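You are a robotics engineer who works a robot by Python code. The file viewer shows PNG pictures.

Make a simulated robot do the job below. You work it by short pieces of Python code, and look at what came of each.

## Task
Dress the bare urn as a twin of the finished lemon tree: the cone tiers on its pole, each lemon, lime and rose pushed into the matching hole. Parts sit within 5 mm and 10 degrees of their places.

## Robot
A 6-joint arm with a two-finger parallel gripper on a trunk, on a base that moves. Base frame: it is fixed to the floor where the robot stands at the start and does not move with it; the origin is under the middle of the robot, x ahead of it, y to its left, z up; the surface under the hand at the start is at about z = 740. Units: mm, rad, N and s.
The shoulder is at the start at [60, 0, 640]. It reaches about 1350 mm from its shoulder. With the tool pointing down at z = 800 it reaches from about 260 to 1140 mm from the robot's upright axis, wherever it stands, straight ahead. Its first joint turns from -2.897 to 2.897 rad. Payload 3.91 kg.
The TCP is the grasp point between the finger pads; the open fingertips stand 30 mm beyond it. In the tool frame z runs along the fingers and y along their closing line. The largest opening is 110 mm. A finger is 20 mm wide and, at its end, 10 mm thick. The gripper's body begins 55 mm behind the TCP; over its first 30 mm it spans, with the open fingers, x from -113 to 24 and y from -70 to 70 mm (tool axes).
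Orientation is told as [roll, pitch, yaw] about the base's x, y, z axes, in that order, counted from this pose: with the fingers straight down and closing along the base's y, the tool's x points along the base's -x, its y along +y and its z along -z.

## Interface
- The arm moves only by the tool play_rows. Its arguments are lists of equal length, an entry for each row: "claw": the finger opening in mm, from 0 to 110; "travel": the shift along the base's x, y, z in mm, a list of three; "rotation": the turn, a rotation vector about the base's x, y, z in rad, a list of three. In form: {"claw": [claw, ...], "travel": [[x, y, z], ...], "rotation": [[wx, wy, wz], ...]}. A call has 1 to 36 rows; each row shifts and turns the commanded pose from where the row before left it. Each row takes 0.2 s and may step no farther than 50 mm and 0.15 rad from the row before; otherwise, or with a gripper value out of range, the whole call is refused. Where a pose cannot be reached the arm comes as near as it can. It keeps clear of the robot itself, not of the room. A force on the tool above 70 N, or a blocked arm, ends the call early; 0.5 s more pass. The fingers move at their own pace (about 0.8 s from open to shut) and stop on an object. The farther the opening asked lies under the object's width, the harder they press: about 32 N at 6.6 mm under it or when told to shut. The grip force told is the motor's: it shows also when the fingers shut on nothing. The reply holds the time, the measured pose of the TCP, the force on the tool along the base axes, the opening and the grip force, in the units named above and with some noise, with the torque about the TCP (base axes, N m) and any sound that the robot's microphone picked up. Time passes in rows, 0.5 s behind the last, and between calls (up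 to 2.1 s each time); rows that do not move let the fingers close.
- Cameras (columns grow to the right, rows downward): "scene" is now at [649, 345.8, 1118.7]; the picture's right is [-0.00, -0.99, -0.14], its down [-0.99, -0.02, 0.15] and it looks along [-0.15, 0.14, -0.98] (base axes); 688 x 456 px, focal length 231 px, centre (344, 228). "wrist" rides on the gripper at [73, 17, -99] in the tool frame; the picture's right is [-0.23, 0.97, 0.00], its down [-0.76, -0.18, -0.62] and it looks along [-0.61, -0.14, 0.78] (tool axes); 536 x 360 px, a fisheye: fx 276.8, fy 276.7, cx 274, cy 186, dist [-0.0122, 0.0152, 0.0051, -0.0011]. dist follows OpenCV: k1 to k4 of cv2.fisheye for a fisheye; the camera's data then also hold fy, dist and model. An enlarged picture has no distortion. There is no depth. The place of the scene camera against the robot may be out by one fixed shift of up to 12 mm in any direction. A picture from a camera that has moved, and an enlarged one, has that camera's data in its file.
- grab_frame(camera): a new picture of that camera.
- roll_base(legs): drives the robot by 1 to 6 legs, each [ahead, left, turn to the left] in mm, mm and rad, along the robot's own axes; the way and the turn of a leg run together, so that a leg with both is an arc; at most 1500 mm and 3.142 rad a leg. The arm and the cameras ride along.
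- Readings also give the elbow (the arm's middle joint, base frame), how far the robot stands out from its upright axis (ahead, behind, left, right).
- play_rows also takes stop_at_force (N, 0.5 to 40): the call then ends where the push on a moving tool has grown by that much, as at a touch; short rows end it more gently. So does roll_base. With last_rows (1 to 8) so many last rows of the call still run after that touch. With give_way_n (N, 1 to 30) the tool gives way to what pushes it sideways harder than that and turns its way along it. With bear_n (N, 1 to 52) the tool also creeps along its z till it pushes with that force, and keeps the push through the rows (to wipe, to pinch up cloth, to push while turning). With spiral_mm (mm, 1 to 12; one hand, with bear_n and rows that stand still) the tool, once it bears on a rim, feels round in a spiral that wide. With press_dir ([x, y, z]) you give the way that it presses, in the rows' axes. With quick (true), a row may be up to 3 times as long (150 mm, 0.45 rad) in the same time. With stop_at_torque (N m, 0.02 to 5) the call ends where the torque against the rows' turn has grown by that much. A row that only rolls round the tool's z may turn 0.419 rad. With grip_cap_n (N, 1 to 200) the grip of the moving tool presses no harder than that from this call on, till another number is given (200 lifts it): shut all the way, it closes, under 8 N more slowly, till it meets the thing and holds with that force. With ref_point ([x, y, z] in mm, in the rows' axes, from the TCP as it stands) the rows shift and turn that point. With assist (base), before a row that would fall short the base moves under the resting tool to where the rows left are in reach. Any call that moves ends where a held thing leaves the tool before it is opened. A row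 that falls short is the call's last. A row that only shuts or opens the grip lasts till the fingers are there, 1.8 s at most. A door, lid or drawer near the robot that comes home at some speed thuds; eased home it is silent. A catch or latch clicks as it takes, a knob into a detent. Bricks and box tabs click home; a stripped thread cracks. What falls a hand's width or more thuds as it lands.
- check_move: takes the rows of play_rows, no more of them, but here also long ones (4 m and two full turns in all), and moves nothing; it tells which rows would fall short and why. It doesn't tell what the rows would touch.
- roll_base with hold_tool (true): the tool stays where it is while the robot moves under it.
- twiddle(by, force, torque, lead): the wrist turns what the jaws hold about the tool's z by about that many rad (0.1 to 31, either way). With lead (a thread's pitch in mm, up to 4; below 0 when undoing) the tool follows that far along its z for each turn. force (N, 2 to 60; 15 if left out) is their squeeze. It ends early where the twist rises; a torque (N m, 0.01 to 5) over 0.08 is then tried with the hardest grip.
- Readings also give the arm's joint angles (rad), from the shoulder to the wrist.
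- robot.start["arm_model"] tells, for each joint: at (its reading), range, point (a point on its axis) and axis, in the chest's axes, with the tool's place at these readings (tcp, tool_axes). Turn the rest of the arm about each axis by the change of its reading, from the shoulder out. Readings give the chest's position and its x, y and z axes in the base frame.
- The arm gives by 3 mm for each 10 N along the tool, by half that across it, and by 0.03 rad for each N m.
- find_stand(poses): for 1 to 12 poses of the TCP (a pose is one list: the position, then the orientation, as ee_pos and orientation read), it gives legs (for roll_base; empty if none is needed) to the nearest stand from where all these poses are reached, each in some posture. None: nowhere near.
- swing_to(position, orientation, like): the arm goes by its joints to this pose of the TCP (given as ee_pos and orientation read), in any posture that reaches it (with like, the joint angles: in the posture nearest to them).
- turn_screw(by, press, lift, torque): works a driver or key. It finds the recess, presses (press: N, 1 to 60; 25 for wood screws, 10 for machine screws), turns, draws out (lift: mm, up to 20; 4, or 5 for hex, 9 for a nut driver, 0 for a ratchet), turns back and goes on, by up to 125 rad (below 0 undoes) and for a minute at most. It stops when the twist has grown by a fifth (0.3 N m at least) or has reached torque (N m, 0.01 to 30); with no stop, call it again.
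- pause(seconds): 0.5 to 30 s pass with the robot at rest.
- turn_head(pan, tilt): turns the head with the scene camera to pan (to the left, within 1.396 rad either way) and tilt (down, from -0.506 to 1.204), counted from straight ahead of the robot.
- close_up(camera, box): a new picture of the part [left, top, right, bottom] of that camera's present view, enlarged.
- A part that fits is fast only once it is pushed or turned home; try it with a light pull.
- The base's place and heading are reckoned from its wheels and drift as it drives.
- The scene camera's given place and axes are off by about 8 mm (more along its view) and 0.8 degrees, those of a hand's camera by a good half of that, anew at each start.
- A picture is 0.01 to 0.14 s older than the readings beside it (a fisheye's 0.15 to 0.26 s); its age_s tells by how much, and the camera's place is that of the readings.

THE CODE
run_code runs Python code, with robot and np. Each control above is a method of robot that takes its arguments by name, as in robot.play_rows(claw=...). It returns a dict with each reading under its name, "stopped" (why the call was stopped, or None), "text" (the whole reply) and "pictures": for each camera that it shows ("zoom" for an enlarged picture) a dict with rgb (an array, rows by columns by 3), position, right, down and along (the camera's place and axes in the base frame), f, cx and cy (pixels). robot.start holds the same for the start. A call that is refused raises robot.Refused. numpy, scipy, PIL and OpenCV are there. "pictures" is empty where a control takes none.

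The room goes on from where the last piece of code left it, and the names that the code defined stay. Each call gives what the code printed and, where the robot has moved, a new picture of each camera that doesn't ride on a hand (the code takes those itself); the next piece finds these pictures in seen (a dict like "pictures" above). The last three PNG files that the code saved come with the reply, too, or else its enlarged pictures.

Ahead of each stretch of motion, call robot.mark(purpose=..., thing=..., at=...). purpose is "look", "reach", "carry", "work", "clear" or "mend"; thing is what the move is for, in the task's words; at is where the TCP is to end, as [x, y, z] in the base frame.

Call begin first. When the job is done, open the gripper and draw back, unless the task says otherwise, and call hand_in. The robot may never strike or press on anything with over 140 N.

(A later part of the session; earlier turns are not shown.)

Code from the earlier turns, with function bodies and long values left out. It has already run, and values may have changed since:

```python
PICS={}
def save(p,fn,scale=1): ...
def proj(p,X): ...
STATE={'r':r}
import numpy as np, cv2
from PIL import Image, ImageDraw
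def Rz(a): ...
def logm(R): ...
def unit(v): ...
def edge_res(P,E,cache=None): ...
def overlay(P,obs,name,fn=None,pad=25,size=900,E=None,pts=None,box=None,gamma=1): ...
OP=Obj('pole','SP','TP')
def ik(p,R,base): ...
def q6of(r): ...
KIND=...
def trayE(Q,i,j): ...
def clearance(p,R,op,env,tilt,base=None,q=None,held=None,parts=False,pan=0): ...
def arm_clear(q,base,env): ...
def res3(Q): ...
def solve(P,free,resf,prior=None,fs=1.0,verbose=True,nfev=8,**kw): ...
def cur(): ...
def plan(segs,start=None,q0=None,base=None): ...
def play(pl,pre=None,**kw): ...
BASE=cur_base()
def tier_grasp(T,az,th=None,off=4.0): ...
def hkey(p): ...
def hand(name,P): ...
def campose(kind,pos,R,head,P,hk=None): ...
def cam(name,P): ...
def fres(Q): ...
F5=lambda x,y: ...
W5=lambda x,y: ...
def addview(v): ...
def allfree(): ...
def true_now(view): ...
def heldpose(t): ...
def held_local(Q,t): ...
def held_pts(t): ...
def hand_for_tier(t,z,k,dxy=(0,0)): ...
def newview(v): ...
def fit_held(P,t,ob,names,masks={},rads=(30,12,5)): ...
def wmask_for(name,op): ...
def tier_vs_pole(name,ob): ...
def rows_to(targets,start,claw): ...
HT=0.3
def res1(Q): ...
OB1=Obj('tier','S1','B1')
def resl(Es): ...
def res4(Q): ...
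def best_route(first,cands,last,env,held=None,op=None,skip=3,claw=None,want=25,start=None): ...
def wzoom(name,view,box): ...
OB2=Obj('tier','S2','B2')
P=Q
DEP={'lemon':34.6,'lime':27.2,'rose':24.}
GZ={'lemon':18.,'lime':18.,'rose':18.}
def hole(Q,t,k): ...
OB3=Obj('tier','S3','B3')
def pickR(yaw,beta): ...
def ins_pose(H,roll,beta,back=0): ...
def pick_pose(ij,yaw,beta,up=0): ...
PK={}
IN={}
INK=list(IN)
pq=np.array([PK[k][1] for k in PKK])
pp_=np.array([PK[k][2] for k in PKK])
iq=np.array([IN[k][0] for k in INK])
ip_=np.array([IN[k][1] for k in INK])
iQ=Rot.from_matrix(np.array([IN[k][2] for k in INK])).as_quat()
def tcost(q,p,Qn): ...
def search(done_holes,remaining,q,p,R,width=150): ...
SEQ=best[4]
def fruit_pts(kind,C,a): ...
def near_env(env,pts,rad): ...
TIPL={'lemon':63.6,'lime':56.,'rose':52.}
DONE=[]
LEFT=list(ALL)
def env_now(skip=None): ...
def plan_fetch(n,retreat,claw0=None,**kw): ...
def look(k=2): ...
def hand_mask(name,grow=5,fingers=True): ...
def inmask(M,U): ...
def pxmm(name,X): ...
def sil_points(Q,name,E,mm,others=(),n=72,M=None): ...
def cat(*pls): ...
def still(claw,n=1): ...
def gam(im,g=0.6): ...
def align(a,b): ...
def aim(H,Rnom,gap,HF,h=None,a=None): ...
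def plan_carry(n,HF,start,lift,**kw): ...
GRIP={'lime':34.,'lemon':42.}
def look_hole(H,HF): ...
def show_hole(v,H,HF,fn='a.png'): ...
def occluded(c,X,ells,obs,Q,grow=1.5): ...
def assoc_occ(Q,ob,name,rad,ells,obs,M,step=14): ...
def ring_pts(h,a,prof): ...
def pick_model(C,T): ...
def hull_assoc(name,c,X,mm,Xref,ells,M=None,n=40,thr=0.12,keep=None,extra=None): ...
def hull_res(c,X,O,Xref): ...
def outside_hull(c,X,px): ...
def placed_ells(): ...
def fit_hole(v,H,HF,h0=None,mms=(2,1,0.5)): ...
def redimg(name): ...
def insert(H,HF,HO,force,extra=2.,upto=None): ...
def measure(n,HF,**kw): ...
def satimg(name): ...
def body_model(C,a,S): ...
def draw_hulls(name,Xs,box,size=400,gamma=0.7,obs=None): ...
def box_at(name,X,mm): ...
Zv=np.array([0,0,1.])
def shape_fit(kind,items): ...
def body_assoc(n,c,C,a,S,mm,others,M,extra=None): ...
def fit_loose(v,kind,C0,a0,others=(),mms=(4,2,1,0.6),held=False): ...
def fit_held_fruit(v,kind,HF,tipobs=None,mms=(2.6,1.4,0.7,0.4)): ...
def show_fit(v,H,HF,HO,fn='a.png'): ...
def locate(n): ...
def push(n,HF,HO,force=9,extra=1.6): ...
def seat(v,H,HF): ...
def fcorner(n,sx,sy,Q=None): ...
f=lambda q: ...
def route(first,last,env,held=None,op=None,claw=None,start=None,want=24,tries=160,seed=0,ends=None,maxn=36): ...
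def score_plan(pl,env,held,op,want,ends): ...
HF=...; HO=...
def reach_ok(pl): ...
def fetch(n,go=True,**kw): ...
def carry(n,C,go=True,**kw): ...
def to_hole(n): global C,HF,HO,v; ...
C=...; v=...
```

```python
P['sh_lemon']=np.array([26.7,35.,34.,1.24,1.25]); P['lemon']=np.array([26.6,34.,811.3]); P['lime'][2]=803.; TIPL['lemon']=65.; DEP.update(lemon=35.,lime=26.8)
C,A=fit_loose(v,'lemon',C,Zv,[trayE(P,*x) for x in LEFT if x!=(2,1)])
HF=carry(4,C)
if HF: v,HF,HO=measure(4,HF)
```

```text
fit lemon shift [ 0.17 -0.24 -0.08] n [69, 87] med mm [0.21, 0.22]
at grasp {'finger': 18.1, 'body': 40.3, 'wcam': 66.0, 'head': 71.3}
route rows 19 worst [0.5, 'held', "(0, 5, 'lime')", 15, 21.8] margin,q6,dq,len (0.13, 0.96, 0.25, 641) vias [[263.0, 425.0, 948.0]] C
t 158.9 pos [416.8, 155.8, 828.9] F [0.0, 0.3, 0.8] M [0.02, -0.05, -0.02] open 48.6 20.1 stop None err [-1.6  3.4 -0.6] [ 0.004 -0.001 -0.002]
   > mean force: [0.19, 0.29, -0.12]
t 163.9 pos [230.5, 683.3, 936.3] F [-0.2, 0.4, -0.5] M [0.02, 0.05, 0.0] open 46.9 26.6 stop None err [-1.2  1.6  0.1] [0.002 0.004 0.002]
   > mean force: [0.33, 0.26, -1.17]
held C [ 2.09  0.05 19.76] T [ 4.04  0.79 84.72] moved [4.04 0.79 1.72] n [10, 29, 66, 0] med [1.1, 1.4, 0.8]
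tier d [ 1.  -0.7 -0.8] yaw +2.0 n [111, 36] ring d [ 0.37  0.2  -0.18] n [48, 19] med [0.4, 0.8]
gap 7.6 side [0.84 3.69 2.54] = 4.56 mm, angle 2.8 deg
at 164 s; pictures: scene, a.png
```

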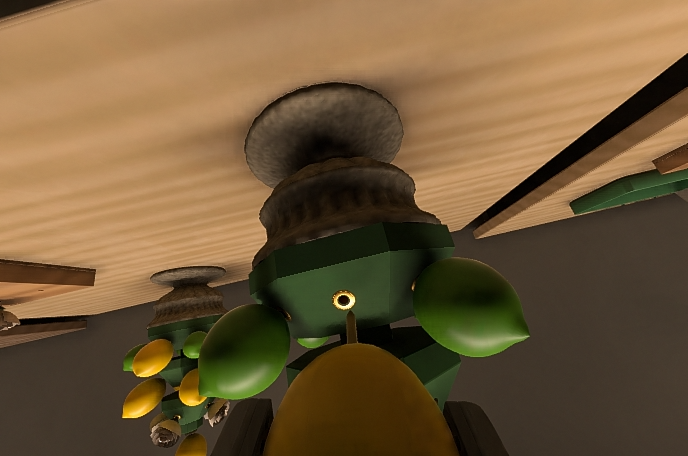

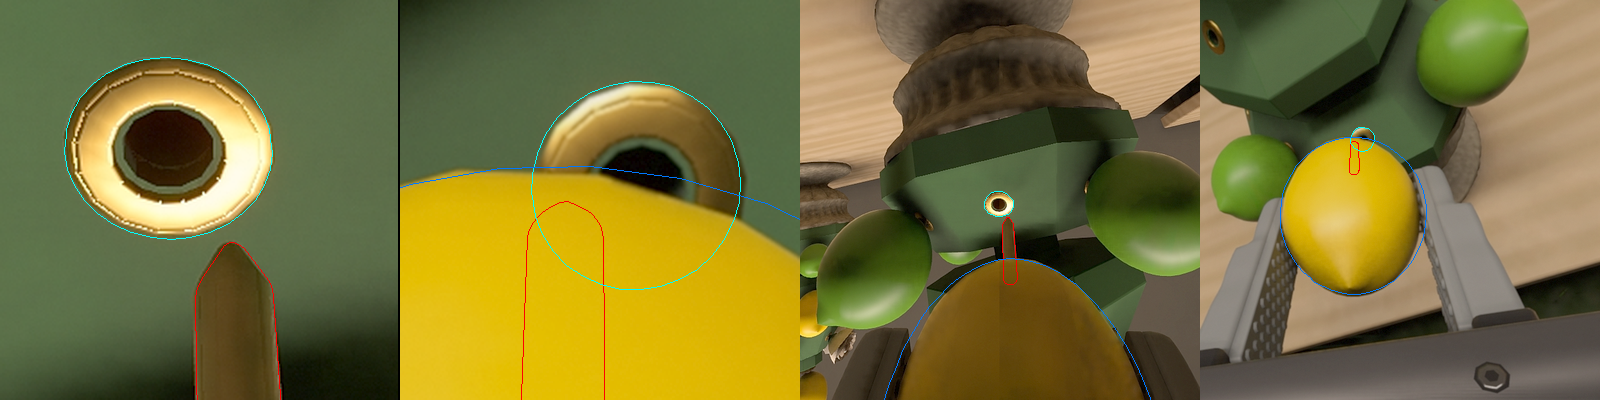

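```python
def upd(Q,H):
    k='B%d'%(min(H[0],2)+1); P[k]=P[k].copy(); P[k][3]=Q[k][3]
def insert(H,HF,HO,force,extra=2.,upto=None):
    p0,R0=cur(); kind=H[2]; depth=TIPL[kind]-DEP[kind] if upto is None else upto; e=p0+R0@HF['T']-HO['h']; g0=e@HO['a']; side=np.linalg.norm(e-g0*HO['a'])
    gaps=([g0-1] if side>2.5 else [])+[g for g in (4,1,-2,-6) if g<g0-1.5]; gaps+=list(np.arange(min(gaps+[g0])-5,-depth-extra+2,-5.))+[-depth-extra]
    pl=rows_to([aim(H,R0,g,HF,HO['h'],HO['a']) for g in gaps],(p0,R0),STATE['claw'])
    r=play(pl,stop_at_force=force); p,R=cur(); e=p+R@HF['T']-HO['h']; F=np.array(r['ft_force'])
    print('depth %.1f of %.1f side %.2f Fax %.1f'%(-e@HO['a'],depth,np.linalg.norm(e-HO['a']*(e@HO['a'])),F@HO['a'])); return r
H=SEQ[4][1][0]; upd(HO['Q'],H)
pe,Re=aim(H,cur()[1],DEP['lemon']-TIPL['lemon'],HF,HO['h'],HO['a']); print(clearance(pe,Re,58,env_now(),HT,parts=True))
r,v,Q=push(4,HF,HO,extra=1.8)
```

```text
{'finger': (6.1, "(0, 3, 'lime')"), 'body': (75.5, "(0, 5, 'lime')"), 'wcam': (77.4, 'tier2'), 'head': (63.9, "(0, 3, 'lime')")}
t 166.4 pos [261.2, 685.3, 913.0] F [-4.1, -1.9, 1.7] M [-0.04, 0.05, -0.08] open 46.9 26.5 stop None err [-1.5  0.6  0.2] [-0.002 -0.003 -0.001]
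depth 30.6 of 30.0 side 0.76 Fax 4.6
fit lemon shift [0.1  0.03 0.2 ] n [13, 29] med mm [0.28, 0.24]
SEAT centre 35.2 off the face (model 35.0), side 0.4; tier d [ 1.5  0.2 -1.9] yaw +1.8 [102, 31]
at 166 s; pictures: scene, b.png
```

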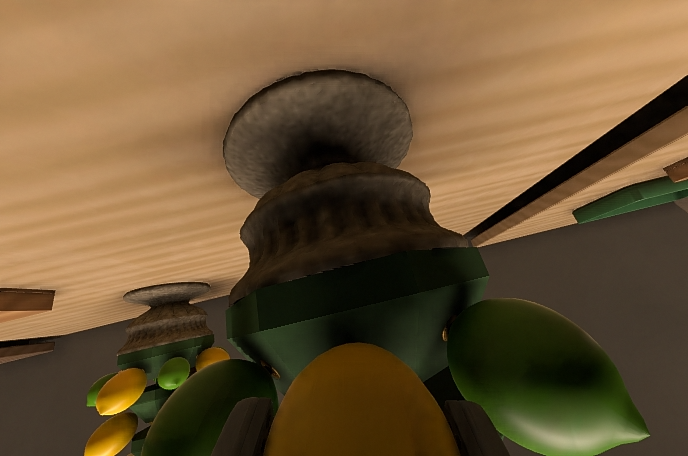

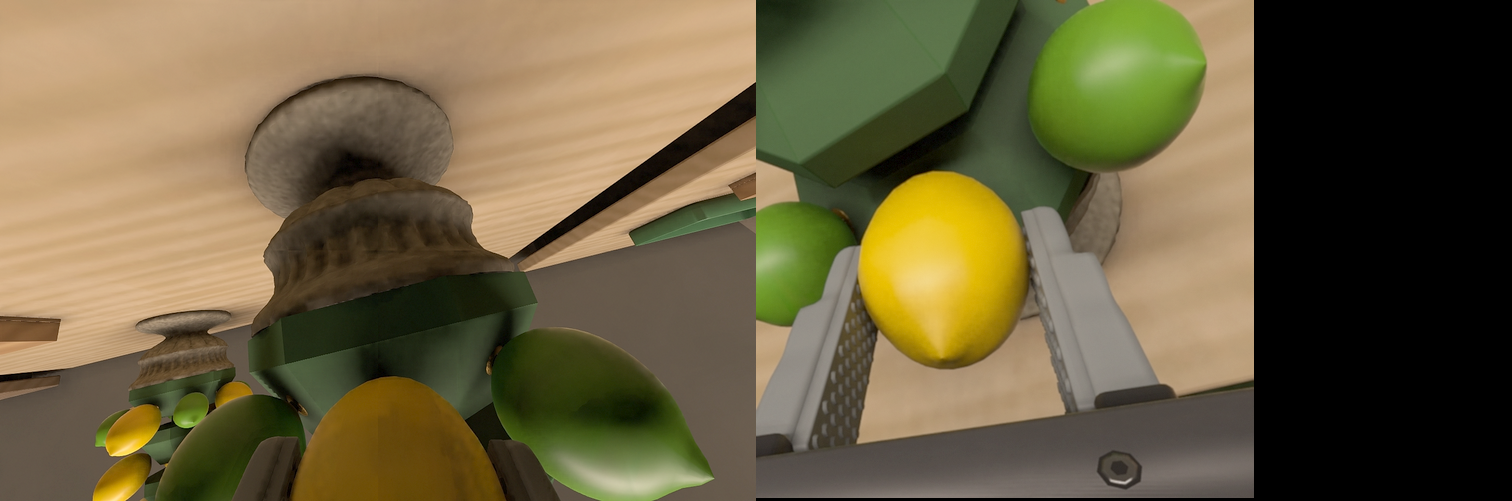

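```python
DONE.append(SEQ[4][1][0]); upd(Q,H)
def score_plan(pl,env,held,op,want,ends):
    worst=(1e9,)
    for i in range(1,pl['n']+1):
        p,R=pl['poses'][i]; q=pl['q'][i]; o=op if op is not None else pl['claw'][i-1]
        d=min(np.linalg.norm(p-e) for e in ends)
        c=clearance(p,R,o,near_env(env,np.array([p-R[:,2]*80]),240) or env[:1],HT,held=held,parts=True); c['arm']=(arm_clear(q,BASE,env[:9]),'')
        for k,(v,nm) in c.items():
            req=(-50 if d<33 else 2+0.33*max(0,d-38)) if k=='held' else 2.5+0.28*max(0,d-40) if k=='finger' else 8+0.2*d
            req=min(req,want)
            if v-req<worst[0]: worst=(v-req,k,nm,i,v)
        if 'straight' in STATE and held is None and np.linalg.norm(p-ends[0])<42:
            lat=abs((p-ends[0])@pl['poses'][0][1][:,1])+30*np.linalg.norm(logm(R@pl['poses'][0][1].T))
            if 1.0-lat<worst[0]: worst=(1.0-lat,'sideways','',i,lat)
    return worst
STATE['straight']=True
def fetch(n,go=True,**kw):
    p0,R0=cur(); Hp,bp,_=SEQ[n-1][1]; h,a,_=hole(P,*Hp[:2]); op0=2*P[Hp[2]][0]+(7 if Hp[0]==0 else 13)
    d=unit(a-R0[:,2]) if bp>0 else a
    for seed in range(3):
        pl=plan_fetch(n,d*62,claw0=op0,seed=seed,maxn=33,**kw); ok=pl['info'][0][0]>-1.0 and pl['info'][1]>0.02 and pl['n']<=33
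        if ok: break
    STATE['pl']=pl
    if not(ok and go and reach_ok(pl)): print('NOT RUN'); return False
    (ij,beta,yaw),_=SEQ[n]; kind=KIND[ij[0]][ij[1]]
    robot.mark(purpose='reach',thing=kind,at=pl['goal'].round(1).tolist())
    r=play(cat(still(op0,1),pl,still(pl['claw'][-1],2))|{'poses':pl['poses']}); return r['stopped'] is None
def insert(H,HF,HO,force,extra=2.,upto=None):
    p0,R0=cur(); kind=H[2]; depth=TIPL[kind]-DEP[kind] if upto is None else upto; e=p0+R0@HF['T']-HO['h']; g0=e@HO['a']; side=np.linalg.norm(e-g0*HO['a'])
    gaps=([g0-1] if side>2.5 else [])+[g for g in (4,1,-2,-6) if g<g0-1.5]; gaps+=list(np.arange(min(gaps+[g0])-5,-depth-extra+2,-5.))+[-depth-extra]
    yaw=HO['Q'][HO['key']][3]-P['TP'][3]; yaw=yaw if(abs(yaw)>0.012 and H[0]<3 and STATE.get('unturn',True)) else 0; c=np.array([*HO['Q'][HO['key']][:2],0]); T=[]
    for g in gaps:
        p,R=aim(H,R0,g,HF,HO['h'],HO['a']); dR=Rz(-yaw*np.clip((-g-9)/14,0,1)); T.append((dR@(p-c)+c,dR@R))
    pl=rows_to(T,(p0,R0),STATE['claw'])
    r=play(pl,stop_at_force=force); p,R=cur(); e=p+R@HF['T']-HO['h']; F=np.array(r['ft_force'])
    print('depth %.1f of %.1f Fax %.1f unturn %.1f'%(-e@HO['a'],depth,F@HO['a'],np.degrees(-yaw))); return r
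to_hole(5)
```

```text
route rows 44 worst [0.7, 'sideways', '', 2, 0.3] margin,q6,dq,len (0.13, 0.79, 0.12, 949) vias [[280.0, 220.0, 959.0]] C
route rows 44 worst [0.1, 'finger', "(0, 4, 'lemon')", 4, 11.8] margin,q6,dq,len (0.13, 0.79, 0.12, 942) vias [[328.0, 153.0, 967.0]] C
route rows 44 worst [0.1, 'sideways', '', 2, 0.9] margin,q6,dq,len (0.13, 0.79, 0.12, 980) vias [[346.0, 64.0, 1023.0]] C
NOT RUN
at 166 s; pictures: none, as the robot has not moved
```

```python
def rotlen(q0,Q1):
    dq=Q1-q0; tot=0
    for s_ in(1/6,.5,5/6):
        q=q0+s_*dq; b=q[:,1]+q[:,2]; c5,s5,c6,s6=np.cos(q[:,3]),np.sin(q[:,3]),np.cos(q[:,4]),np.sin(q[:,4]); z=0*b
        w=(-dq[:,0])*np.array([-np.sin(b),z,np.cos(b)])+(dq[:,1]+dq[:,2])*np.array([z,z+1,z])+dq[:,3]*np.array([z,z,z+1])+dq[:,4]*np.array([-s5,c5,z])+dq[:,5]*np.array([c5*s6,s5*s6,c6])
        tot=tot+np.linalg.norm(w,axis=0)/3
    return tot
def tcost(q,p,Qn):
    ang=rotlen(q,pq); return np.maximum(np.linalg.norm(pp_-p,axis=1)/225,ang/0.69)+0.3*ang
CM=np.array([tcost(iq[i],ip_[i],iQ[i]) for i in range(len(INK))])
best=search(DONE,LEFT,q6of(STATE['r']),*cur(),width=400); SEQ=SEQ[:len(DONE)]+best[4]; print(best[0])
for a,b in SEQ[5:]: print(a,b,PK[a][1].round(2),IN[b][0].round(2),{k:v[0] for k,v in IN[b][3].items()})
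```

```text
91.3228858495747
((2, 4), 10, 120) ((0, 2, 'lemon'), 10, 15) [ 0.8   0.18  1.59  0.04  1.53 -2.89] [-1.1   0.16  1.73 -0.53  1.85 -0.44] {'finger': 4.7, 'body': 70.5, 'wcam': 61.4, 'head': 63.5, 'upper': 242.3, 'fore': 115.7}
((1, 1), 20, 45) ((0, 0, 'lemon'), 20, -30) [ 0.55 -0.08  1.91  0.36  1.25 -1.44] [-0.48  0.25  1.57  0.34  1.9  -0.17] {'finger': 5.7, 'body': 51.9, 'wcam': 44.4, 'head': 63.0, 'upper': 221.8, 'fore': 63.8}
((0, 4), 0, 345) ((0, 6, 'lemon'), 0, -15) [ 0.6   0.31  1.42 -0.    1.41 -0.33] [-0.01 -0.2   2.16  0.93  1.51  0.87] {'finger': 4.8, 'body': 75.8, 'wcam': 78.0, 'head': 61.7, 'upper': 262.0, 'fore': 169.0}
((2, 3), 0, 270) ((1, 5, 'lemon'), 0, 0) [0.71 0.02 1.78 0.   1.34 0.87] [-0.27 -0.65  2.32  0.83  0.85  2.04] {'finger': 17.8, 'body': 74.3, 'wcam': 98.3, 'head': 43.7, 'upper': 262.7, 'fore': 171.2}
((1, 5), 10, 285) ((1, 7, 'lemon'), 10, 0) [ 0.72  0.25  1.5  -0.1   1.24  0.62] [-0.27  0.08  1.7   0.58  1.9   0.87] {'finger': 19.8, 'body': 68.1, 'wcam': 81.5, 'head': 56.0, 'upper': 244.2, 'fore': 139.8}
((0, 2), 30, 345) ((1, 1, 'lemon'), 30, 0) [ 0.48 -0.03  1.89  0.15  0.77 -0.29] [-0.79  0.18  1.5  -0.1   1.89 -0.23] {'finger': 21.0, 'body': 52.1, 'wcam': 46.3, 'head': 76.1, 'upper': 238.6, 'fore': 87.4}
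((1, 2), 0, 75) ((1, 3, 'lemon'), 0, 0) [ 0.52  0.03  1.77 -0.    1.34 -1.83] [-1.32 -0.16  2.   -0.9   1.65 -1.18] {'finger': 17.8, 'body': 74.3, 'wcam': 98.3, 'head': 43.7, 'upper': 259.8, 'fore': 171.2}
((2, 2), 0, 120) ((2, 4, 'rose'), 0, 0) [ 0.63 -0.07  1.9  -0.    1.31 -2.71] [-1.19 -0.56  2.17 -0.88  1.06 -1.92] {'finger': 16.2, 'body': 81.8, 'wcam': 130.2, 'head': 50.9, 'upper': 262.7, 'fore': 180.9}
((1, 3), 20, 120) ((2, 2, 'rose'), 20, 30) [ 0.66  0.24  1.56  0.13  1.66 -2.75] [-1.08  0.02  1.62 -0.58  1.86 -0.35] {'finger': 13.4, 'body': 80.8, 'wcam': 102.1, 'head': 68.4, 'upper': 254.0, 'fore': 146.0}
((0, 1), 35, 15) ((2, 0, 'rose'), 35, -15) [ 0.48 -0.08  1.98  0.55  0.84 -1.03] [-0.52  0.09  1.48  0.26  1.87  0.15] {'finger': 13.1, 'body': 68.5, 'wcam': 98.4, 'head': 74.2, 'upper': 247.5, 'fore': 135.1}
((0, 3), 0, 345) ((2, 6, 'rose'), 0, 0) [ 0.53  0.22  1.56 -0.    1.36 -0.26] [-0.09 -0.25  1.97  0.95  1.6   1.38] {'finger': 16.2, 'body': 81.7, 'wcam': 130.2, 'head': 50.7, 'upper': 262.7, 'fore': 179.1}
((2, 5), 0, 270) ((3, 0, 'lemon'), 0, -90) [0.84 0.23 1.53 0.   1.38 0.74] [-0.7  -0.14  1.54  0.    1.74  2.27] {'finger': 27.6, 'body': 107.6, 'wcam': 143.7, 'head': 78.2, 'upper': 260.8, 'fore': 199.6}
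at 166 s; pictures: none, as the robot has not moved
```

```python
to_hole(5)
```

```text
route rows 23 worst [0.5, 'finger', "(0, 4, 'lemon')", 4, 12.2] margin,q6,dq,len (0.11, 0.79, 0.2, 860) vias [] C
t 173.4 pos [463.5, -71.2, 865.2] F [-0.1, 0.0, 0.4] M [-0.01, 0.0, 0.0] open 64.2 0.0 stop None err [ 2.3  0.  -1.8] [-0.     0.001 -0.004]
   > mean force: [0.01, 0.11, -0.57]
fit lemon shift [ 1.6  -0.47 -1.34] n [69, 80] med mm [0.21, 0.12]
at grasp {'finger': 26.2, 'body': 41.1, 'wcam': 54.7, 'head': 8.6}
route rows 33 worst [-11.1, 'held', "(0, 1, 'lime')", 29, 2.2] margin,q6,dq,len (0.07, 1.33, 0.11, 1218) vias [[604.0, 732.0, 1029.0]] C
route rows 34 worst [-2.6, 'held', 'tray(2, 3)', 6, 21.4] margin,q6,dq,len (0.02, 1.33, 0.14, 1254) vias [[452.0, 138.0, 987.0], [135.0, 756.0, 1001.0]] C
route rows 33 worst [2.5, 'held', 'tier0', 33, 4.5] margin,q6,dq,len (0.06, 1.33, 0.22, 1221) vias [[202.0, 445.0, 1020.0], [206.0, 784.0, 997.0]] C
t 175.0 pos [462.0, -71.2, 829.4] F [-0.8, 0.6, -0.3] M [-0.01, 0.02, 0.01] open 49.1 22.7 stop None err [-0.8  0.5  1.7] [0.001 0.004 0.006]
   > mean force: [0.07, 0.2, -0.1]
t 183.3 pos [327.4, 841.3, 937.4] F [0.3, 0.1, -1.0] M [-0.02, 0.0, -0.01] open 48.5 29.1 stop None err [-1.1 -1.1 -1.1] [ 0.003  0.004 -0.003]
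   > mean force: [0.23, 0.01, -1.28]
held C [-0.06 -0.62 19.44] T [12.26 -1.55 83.26] moved [ 0.97 -1.55  1.24] n [14, 29, 43, 29] med [0.9, 0.8, 0.4, 1.9]
tier d [ 0.4 -3.2 -1.8] yaw +1.7 n [89, 37] ring d [ 0.05 -0.66 -0.21] n [41, 38] med [1.2, 1.3]
gap 8.6 side [ 0.05  0.12 -0.15] = 0.20 mm, angle 1.0 deg
at 183 s; pictures: scene, loc.png, a.png
```

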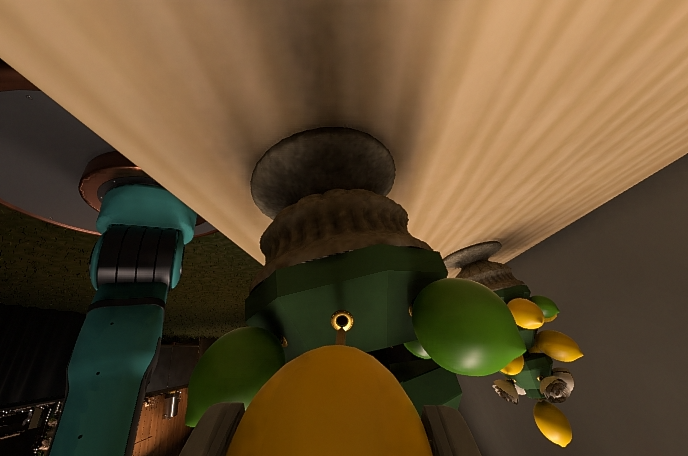

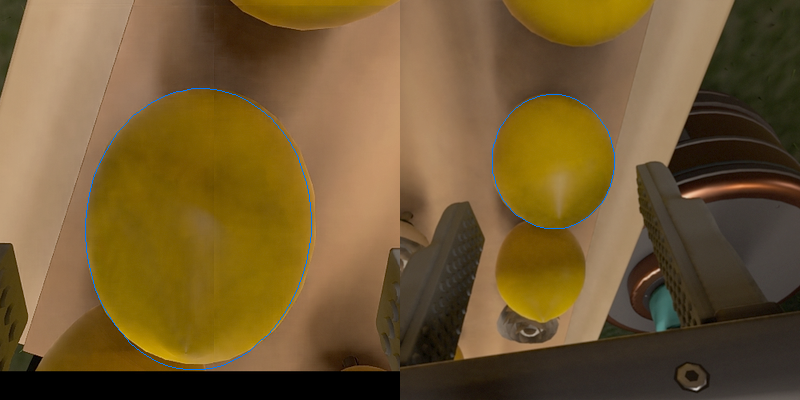

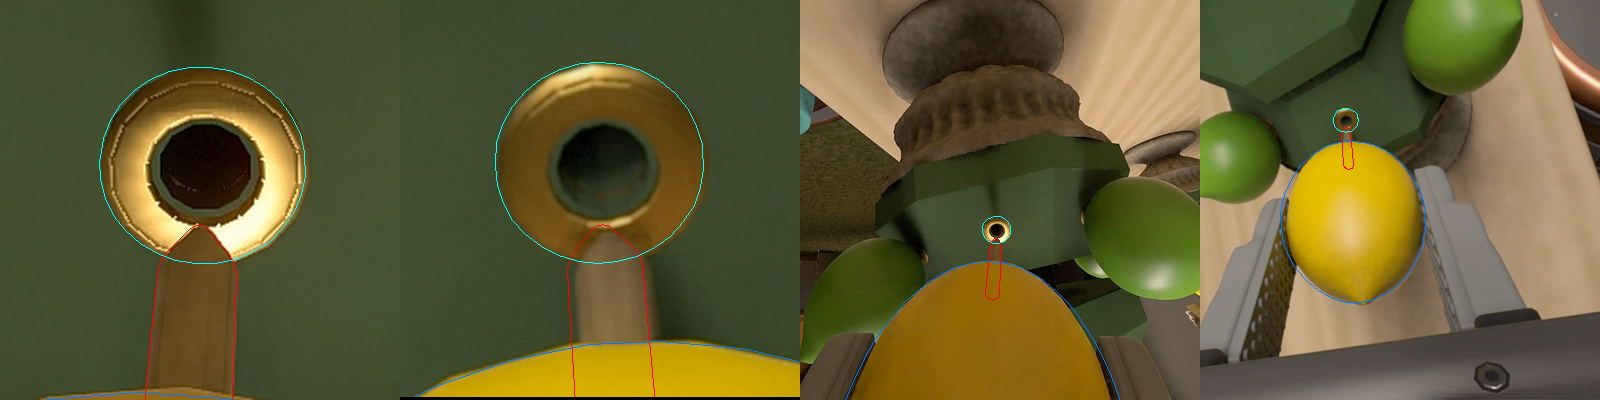

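```python
r,v,Q=push(5,HF,HO,extra=1.8)
```

```text
t 186.0 pos [338.4, 812.1, 919.2] F [-1.6, 1.7, 1.7] M [0.02, 0.0, -0.05] open 48.0 28.2 stop stopped in row 9: the force on the tool changed by as much as was asked; the commanded pose now lies on the row's line, as far along as the tool got err [-1.2  2.7  3.8] [-0.005 -0.001  0.008]
   > stopped in row 9: the force on the tool changed by as much as was asked; the commanded pose now lies on the row's line, as far along as the tool got
depth 27.2 of 30.0 Fax 2.7 unturn -1.7
fit lemon shift [-0.57  0.31  0.1 ] n [15, 28] med mm [0.37, 0.22]
SEAT centre 35.4 off the face (model 35.0), side 1.0; tier d [ 1.2 -1.7  0.1] yaw +1.8 [95, 13]
at 186 s; pictures: scene, b.png
```

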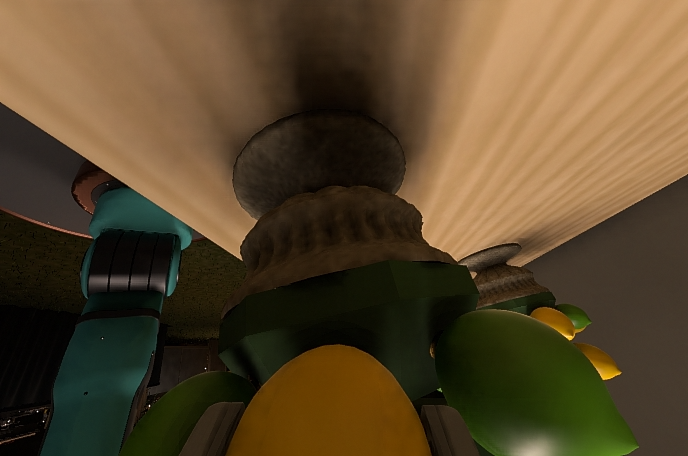

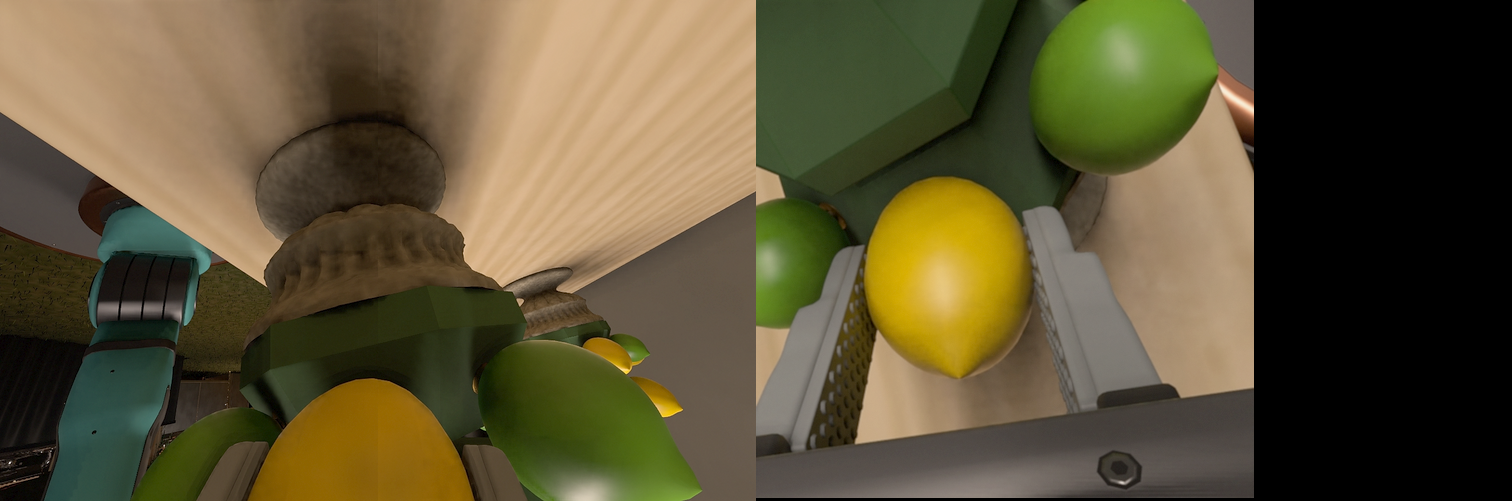

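```python
H=SEQ[5][1][0]; vv=str(int(v)-1)
def tier_fit(t,names,ells,Q=None,show=False):
    OBS=[OB1,OB2,OB3]; key='B%d'%(t+1); Q=dict(P if Q is None else Q); Ms={n:hand_mask(n) for n in names}; B0=Q[key].copy()
    for mm in(4,2,1):
        Es=[assoc_occ(Q,OBS[t],n,max(2,mm*pxmm(n,Q[key][:3]+[0,0,30])),ells,[o for o in OBS if o is not OBS[t]],Ms[n],step=8) for n in names]
        Q=solve(Q,[key],lambda q:[edge_res(q,e)/pxmm(e[1],Q[key][:3]+[0,0,30])/0.25 for e in Es],{key:(B0,np.array([2,2,2,.04]))},verbose=False,fs=max(1,2*mm))
    print('tier',t,(Q[key]-B0)[:3].round(1),'yaw %+.1f'%np.degrees(Q[key][3]-P['TP'][3]),[len(e[2]) for e in Es]); return Q
for x in(vv,'41','38'):
    pos,R_=hand('m'+x,P); ells=placed_ells()+[(pos+R_@np.array([0,0,18.]),R_[:,2],27,35)]; Q=dict(P)
    for t in(1,2): Q=tier_fit(t,['w'+x,'wz'+x],ells,Q)
    if x==vv: im=overlay(Q,[OB2,OB3,OP],'w'+x,box=[0,0,536,360],size=1300,gamma=0.7)
im.save('a.png')
```

```text
tier 1 [ 0.1 -4.  -1.9] yaw +1.8 [61, 67]
tier 2 [-0.8 -1.3  0.2] yaw -0.7 [6, 0]
tier 1 [ 1.7 -0.2 -1.7] yaw +2.2 [69, 90]
tier 2 [ 0.5 -1.1 -1.1] yaw +2.2 [7, 0]
tier 1 [-0.5 -2.4  0.6] yaw +0.1 [77, 101]
tier 2 [0. 0. 0.] yaw +0.0 [0, 0]
at 186 s; pictures: a.png
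```

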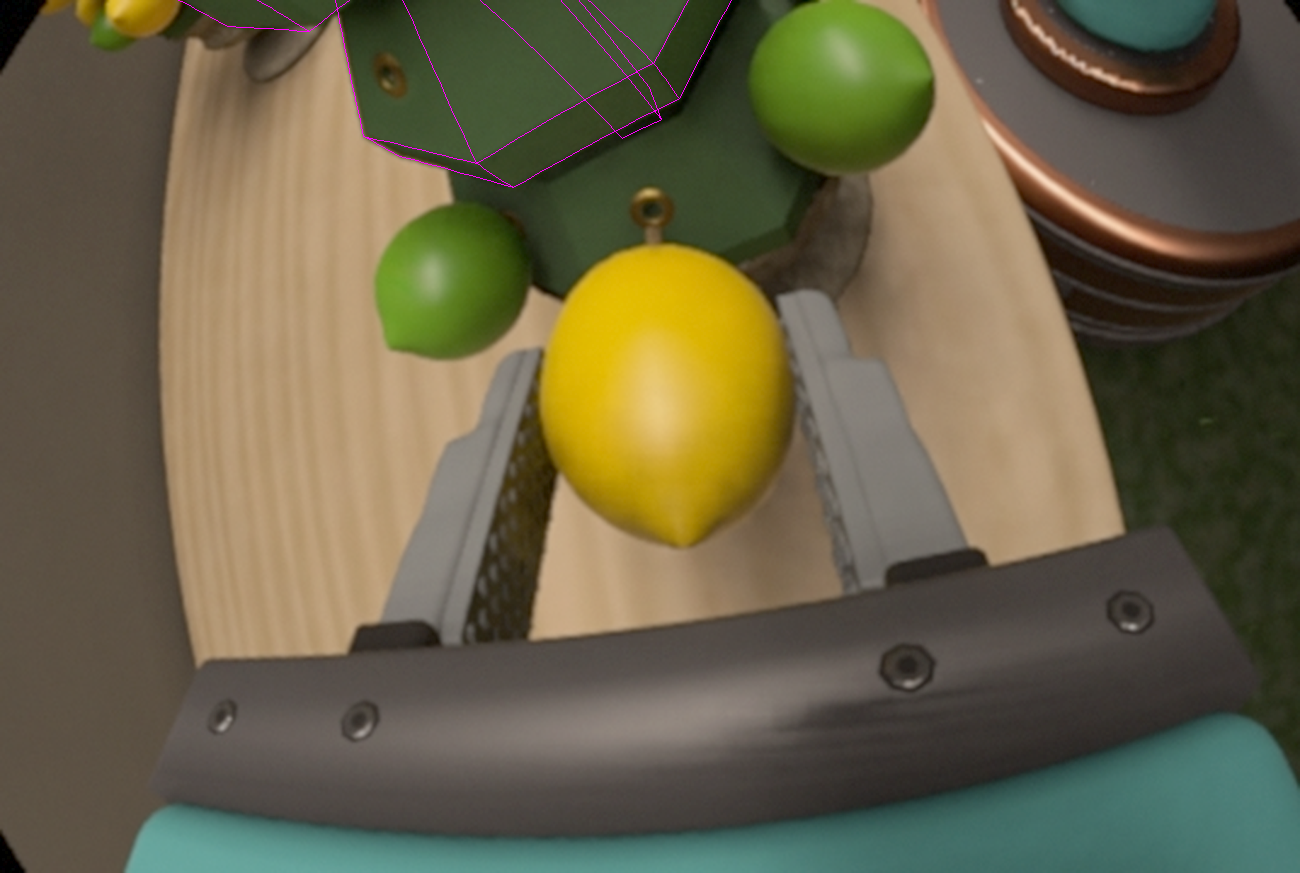

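```python
def unwrap(n,off,prof,azs):
    c=cam(n,P); g=cv2.cvtColor(PICS[n]['rgb'],cv2.COLOR_RGB2GRAY).astype(np.float32); g=np.log(g+8)
    X=np.array([[[P['TP'][0]+r_*np.cos(a),P['TP'][1]+r_*np.sin(a),740.2+z_] for a in azs] for r_,z_ in prof])+off
    U=proj(c,X.reshape(-1,3)).reshape(len(prof),len(azs),2).astype(np.float32)-0.5
    im=cv2.remap(g,U[...,0],U[...,1],cv2.INTER_LINEAR); im=cv2.GaussianBlur(im,(0,0),1.5)-cv2.GaussianBlur(im,(0,0),9); return im
print([ (k,PICS[k]['tcp']) for k in('m26','m30','m35','m38','m39','m41','m42','m44','m45')])
OFF={'m26':[.1,-.5,.6],'m38':[.1,-1.9,-.2],'m41':[1,-.7,-.8],'m44':[.4,-3.2,-1.8],'m35':[-.3,-.5,-.6],'m30':[1,.6,-.8]}
azs=np.radians(np.arange(60,290,0.2)); prof_=[(r_,8+(62-r_)*0.35) for r_ in np.arange(62,36,-0.2)]
U={n:unwrap(n,np.array(OFF[n]),prof_,azs) for n in('m26','m38','m41','m44','m35')}
Image.fromarray(np.clip(np.concatenate(list(U.values()))*700+128,0,255).astype(np.uint8)).save('a.png')
def shift(a,b,c0,w=22):
    i0,i1=int((c0-w-60)/0.2),int((c0+w-60)/0.2); T=U[a][25:100,i0:i1]; S=U[b][5:120,i0-40:i1+40]; m=cv2.matchTemplate(S,T,cv2.TM_CCOEFF_NORMED); y,x=np.unravel_index(m.argmax(),m.shape)
    print(a,b,'turn %.1f deg, dr %.1f, ncc %.2f'%((x-40)*0.2,(y-20)*0.2,m.max()))
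shift('m38','m41',171); shift('m38','m44',126); shift('m26','m41',216); shift('m35','m44',95,15)
```

```text
[('m26', array([297.2, 604.1, 933.5])), ('m30', array([474.6, 646. , 930.2])), ('m35', array([428.3, 818.5, 936.5])), ('m38', array([254.4, 779.8, 931.7])), ('m39', array([279.7, 765.4, 909.6])), ('m41', array([230.5, 683.3, 936.3])), ('m42', array([261.2, 685.3, 913. ])), ('m44', array([327.4, 841.3, 937.4])), ('m45', array([338.4, 812.1, 919.2]))]
m38 m41 turn -6.0 deg, dr 0.4, ncc 0.65
m38 m44 turn 8.0 deg, dr -1.2, ncc 0.56
m26 m41 turn 8.0 deg, dr -1.8, ncc 0.39
m35 m44 turn -4.8 deg, dr 0.6, ncc 0.59
at 186 s; pictures: a.png
```

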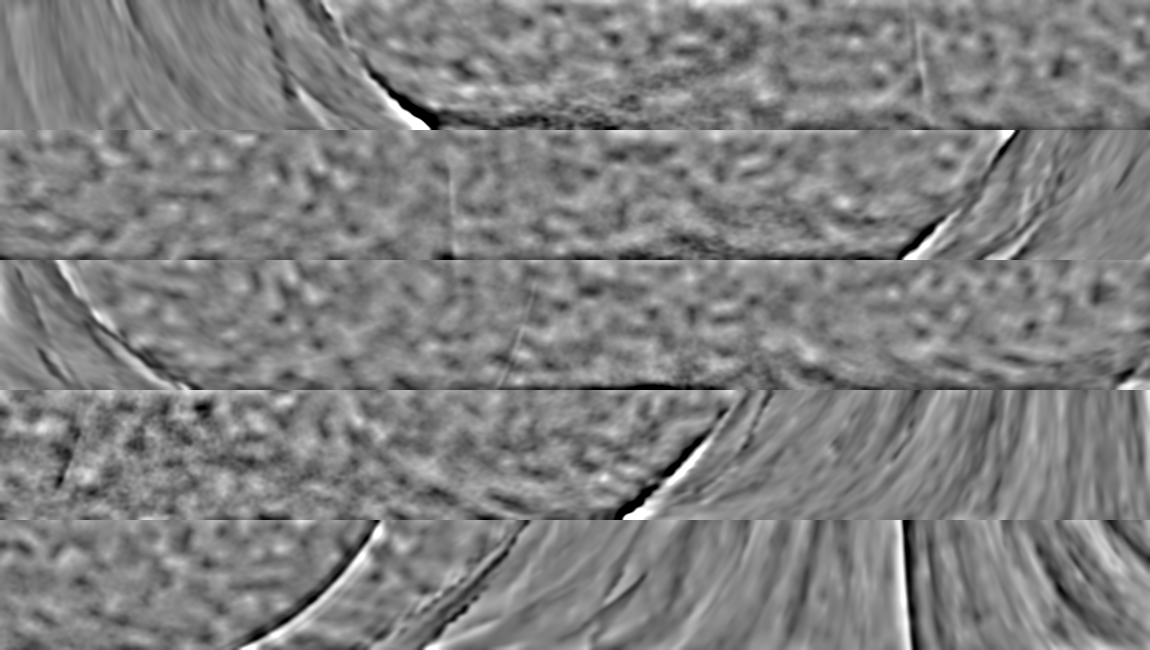

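```python
for z0 in(11,13,15,17):
    prof_=[(r_,z0+(62-r_)*0.35) for r_ in np.arange(62,36,-0.2)]
    U={n:unwrap(n,np.array(OFF[n]),prof_,azs) for n in('m26','m38','m41','m44','m35')}
    print('z0',z0); shift('m38','m41',171); shift('m38','m44',126); shift('m26','m41',216); shift('m35','m44',95,15)
save(PICS['wz'+v],'a.png',0.5)
```

```text
z0 11
m38 m41 turn -3.4 deg, dr 0.2, ncc 0.74
m38 m44 turn 5.0 deg, dr -0.6, ncc 0.62
m26 m41 turn 4.6 deg, dr 0.2, ncc 0.63
m35 m44 turn -2.2 deg, dr 0.0, ncc 0.65
z0 13
m38 m41 turn -1.6 deg, dr 0.2, ncc 0.71
m38 m44 turn 3.0 deg, dr -0.4, ncc 0.69
m26 m41 turn 2.2 deg, dr 0.2, ncc 0.74
m35 m44 turn -0.6 deg, dr -0.4, ncc 0.59
z0 15
m38 m41 turn 0.2 deg, dr 0.4, ncc 0.70
m38 m44 turn 1.0 deg, dr -0.6, ncc 0.72
m26 m41 turn 0.0 deg, dr 0.2, ncc 0.74
m35 m44 turn 0.8 deg, dr -0.8, ncc 0.48
z0 17
m38 m41 turn 2.0 deg, dr 0.4, ncc 0.73
m38 m44 turn -0.8 deg, dr -0.4, ncc 0.72
m26 m41 turn -2.2 deg, dr 0.4, ncc 0.67
m35 m44 turn 2.4 deg, dr -1.4, ncc 0.41
at 186 s; pictures: a.png
```

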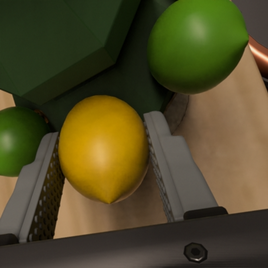

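```python
DONE.append(SEQ[5][1][0]); P['B2'][3]=P['B3'][3]=P['B1'][3]
def insert(H,HF,HO,force,extra=2.,upto=None):
    p0,R0=cur(); kind=H[2]; depth=TIPL[kind]-DEP[kind] if upto is None else upto; e=p0+R0@HF['T']-HO['h']; g0=e@HO['a']; side=np.linalg.norm(e-g0*HO['a'])
    gaps=([g0-1] if side>2.5 else [])+[g for g in (4,1,-2,-6) if g<g0-1.5]; gaps+=list(np.arange(min(gaps+[g0])-5,-depth-extra+2,-5.))+[-depth-extra]
    yaw=HO['Q'][HO['key']][3]-P['TP'][3]; yaw=yaw if(abs(yaw)>0.017 and H[0]<3 and STATE.get('unturn',True)) else 0; c=np.array([*HO['Q'][HO['key']][:2],0]); T=[]
    for g in gaps:
        p,R=aim(H,R0,g,HF,HO['h'],HO['a']); dR=Rz(-np.interp(-g,[8,20,22,30],[0,yaw+np.sign(yaw)*0.026,yaw+np.sign(yaw)*0.026,yaw])); T.append((dR@(p-c)+c,dR@R))
    pl=rows_to(T,(p0,R0),STATE['claw'])
    r=play(pl,stop_at_force=force); p,R=cur(); e=p+R@HF['T']-HO['h']; F=np.array(r['ft_force'])
    print('depth %.1f of %.1f Fax %.1f unturn %.1f'%(-e@HO['a'],depth,F@HO['a'],np.degrees(-yaw))); return r
to_hole(6)
```

```text
route rows 25 worst [0.4, 'finger', "(0, 4, 'lemon')", 8, 24.4] margin,q6,dq,len (0.11, 1.11, 0.18, 925) vias [[152.0, 612.0, 991.0]] C
t 193.0 pos [497.8, 163.9, 866.0] F [0.0, -0.7, 0.1] M [0.0, 0.02, 0.0] open 64.1 0.0 stop None err [ 0.9  0.5 -0.2] [ 0.001  0.001 -0.004]
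   > mean force: [-0.17, -0.24, -0.06]
fit lemon shift [-1.11  1.45 -1.16] n [53, 65] med mm [0.37, 0.27]
at grasp {'finger': 5.9, 'body': 20.7, 'wcam': 55.7, 'head': 54.0}
route rows 22 worst [0.3, 'held', "(0, 7, 'lime')", 17, 24.3] margin,q6,dq,len (0.08, 1.04, 0.09, 769) vias [[524.0, 325.0, 1069.0]] C
t 194.7 pos [497.5, 164.8, 826.2] F [0.9, -0.3, 0.0] M [-0.03, 0.0, -0.01] open 47.1 16.0 stop None err [ 1.7 -0.  -0.9] [ 0.002  0.002 -0.003]
   > mean force: [0.05, 0.07, -0.23]
t 200.5 pos [492.9, 745.3, 938.9] F [0.7, -0.5, -1.3] M [0.02, 0.0, -0.03] open 46.1 21.0 stop None err [ 0.3  0.8 -1. ] [ 0.007  0.002 -0.001]
   > mean force: [-0.06, -0.01, -1.11]
held C [ 0.6  -0.17 18.48] T [21.87 -1.78 79.88] moved [-0.36 -1.78  0.8 ] n [14, 23, 0, 60] med [1.4, 1.2, 0.6]
tier d [ 0.3 -1.2 -1.3] yaw +1.7 n [89, 48] ring d [-0.5  -0.14 -0.33] n [25, 44] med [0.5, 2.0]
gap 7.5 side [ 0.52  1.4  -1.24] = 1.94 mm, angle 1.6 deg
at 201 s; pictures: scene, loc.png, a.png
```

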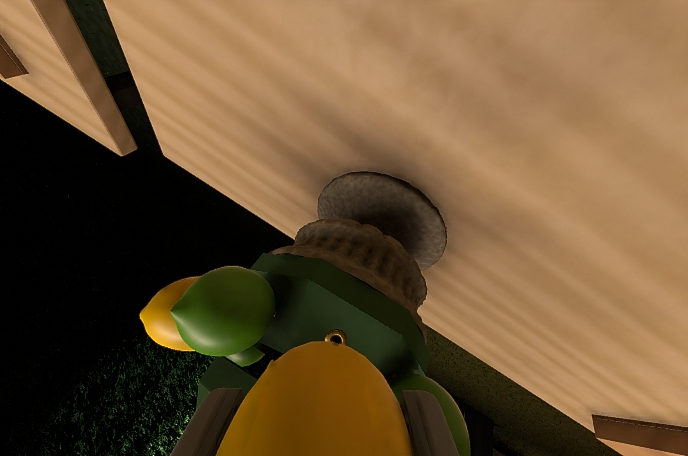

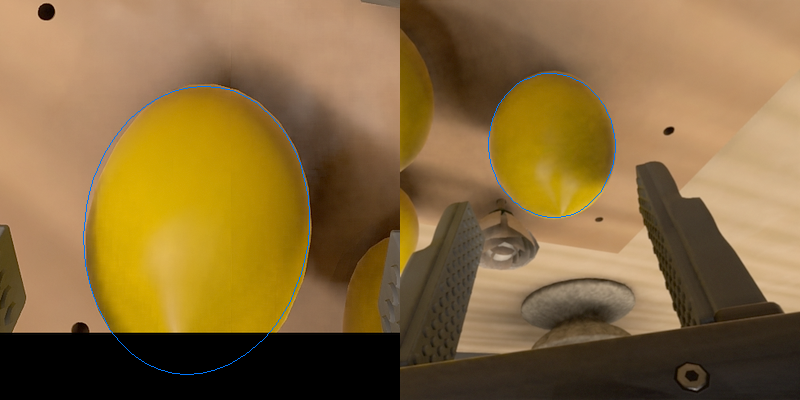

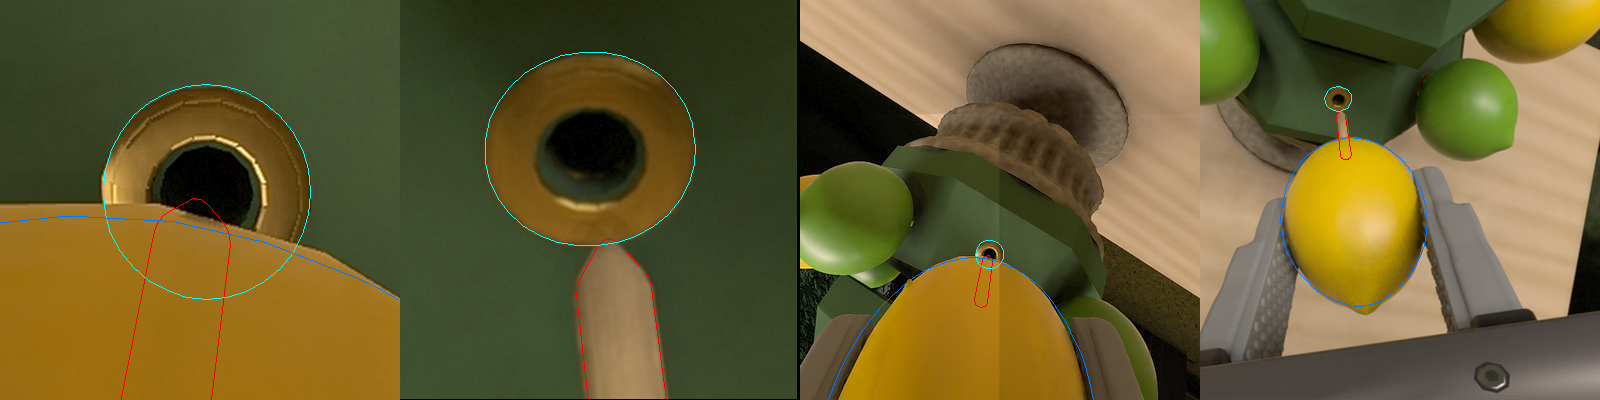

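```python
GRIP['lemon']=39.; STATE['claw']=39.
HF['T']=HF['T']+np.array([0.3,0,-0.1])
H=SEQ[6][1][0]; upd(HO['Q'],H)
pe,Re=aim(H,cur()[1],DEP['lemon']-TIPL['lemon'],HF,HO['h'],HO['a']); print(clearance(pe,Re,60,env_now(),HT,BASE,ik(pe,Re,BASE)[0],parts=True))
r,v,Q=push(6,HF,HO,force=10,extra=1.8)
```

```text
{'finger': (6.3, "(0, 1, 'lime')"), 'body': (53.9, 'tier2'), 'wcam': (46.7, 'tier2'), 'head': (64.4, "(0, 1, 'lime')"), 'upper': (220.0, 'table'), 'fore': (62.3, 'tier2')}
t 202.8 pos [464.4, 732.4, 916.8] F [3.7, 1.5, 3.7] M [0.08, 0.03, -0.05] open 44.5 25.3 stop None err [1.  0.3 0.9] [-0.005  0.004 -0.004]
depth 30.5 of 30.0 Fax 5.4 unturn -1.7
fit lemon shift [-0.26  0.19 -0.2 ] n [10, 19] med mm [0.18, 0.15]
SEAT centre 33.9 off the face (model 35.0), side 0.2; tier d [ 0.  -0.7 -1.4] yaw -0.1 [84, 14]
at 203 s; pictures: scene, b.png
```

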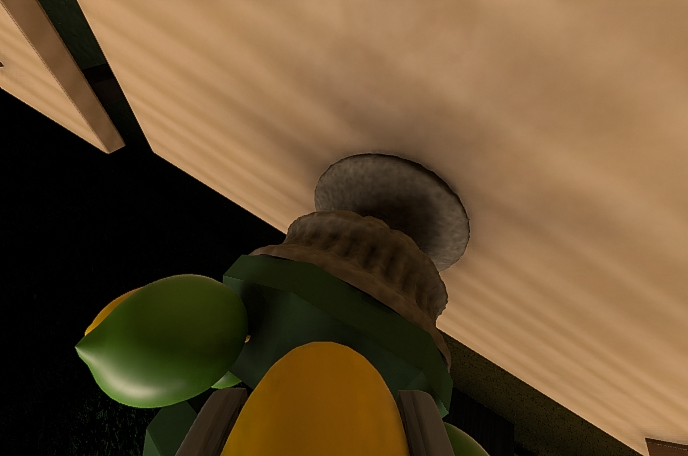

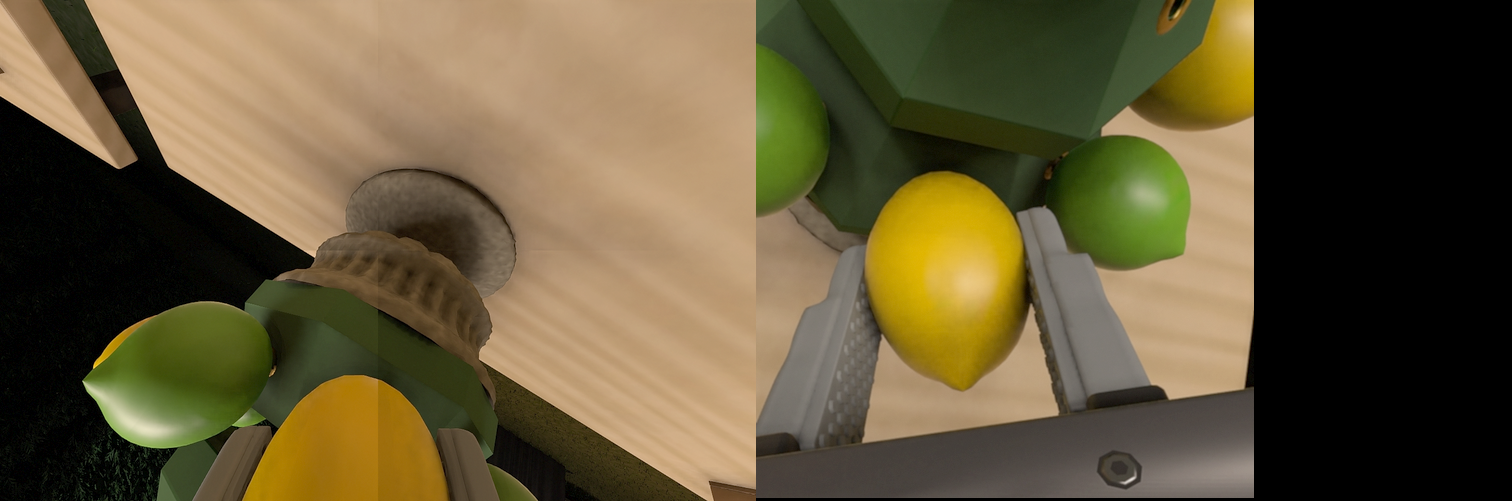

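```python
DONE.append(SEQ[6][1][0]); upd(Q,H); P['B2'][3]=P['B3'][3]=P['B1'][3]; GRIP['lemon']=42.
to_hole(7)
```

```text
route rows 24 worst [0.0, 'sideways', '', 2, 1.0] margin,q6,dq,len (0.11, 1.28, 0.07, 891) vias [[468.0, 491.0, 1040.0]] C
t 209.8 pos [626.4, -37.3, 867.3] F [0.2, 0.1, 0.3] M [0.02, 0.0, -0.02] open 64.4 0.0 stop None err [-0.4 -0.5  0. ] [-0.004  0.004  0.009]
   > mean force: [0.09, 0.13, -0.11]
fit lemon shift [ 0.    0.21 -2.2 ] n [58, 70] med mm [0.2, 0.19]
at grasp {'finger': 8.6, 'body': 48.3, 'wcam': 91.8, 'head': 70.6}
route rows 21 worst [0.7, 'held', 'tray(0, 3)', 4, 20.4] margin,q6,dq,len (0.38, 1.21, 0.1, 737) vias [[506.0, 187.0, 972.0]] C
t 211.4 pos [626.4, -35.7, 827.0] F [0.3, -0.8, 0.4] M [0.0, 0.0, 0.01] open 48.8 23.0 stop None err [-0.4  0.8 -0.1] [-0.003 -0.001 -0.   ]
   > mean force: [0.0, 0.11, 0.02]
t 217.0 pos [395.5, 580.4, 934.9] F [0.4, -0.7, -0.9] M [-0.02, -0.01, 0.02] open 47.0 26.6 stop None err [ 0.2 -0.2 -1.3] [-0.005  0.004 -0.001]
   > mean force: [-0.25, -0.03, -1.03]
held C [ 0.05 -0.03 17.73] T [-1.74 -0.58 82.7 ] moved [-1.74 -0.58 -0.3 ] n [12, 30, 72, 0] med [1.3, 1.1, 0.7]
tier d [ 0.5 -1.  -1. ] yaw +0.0 n [108, 28] ring d [ 0.48 -1.16 -0.09] n [40, 16] med [0.3, 0.3]
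gap 5.4 side [-0.63 -0.82 -0.93] = 1.39 mm, angle 1.9 deg
at 217 s; pictures: scene, loc.png, a.png
```

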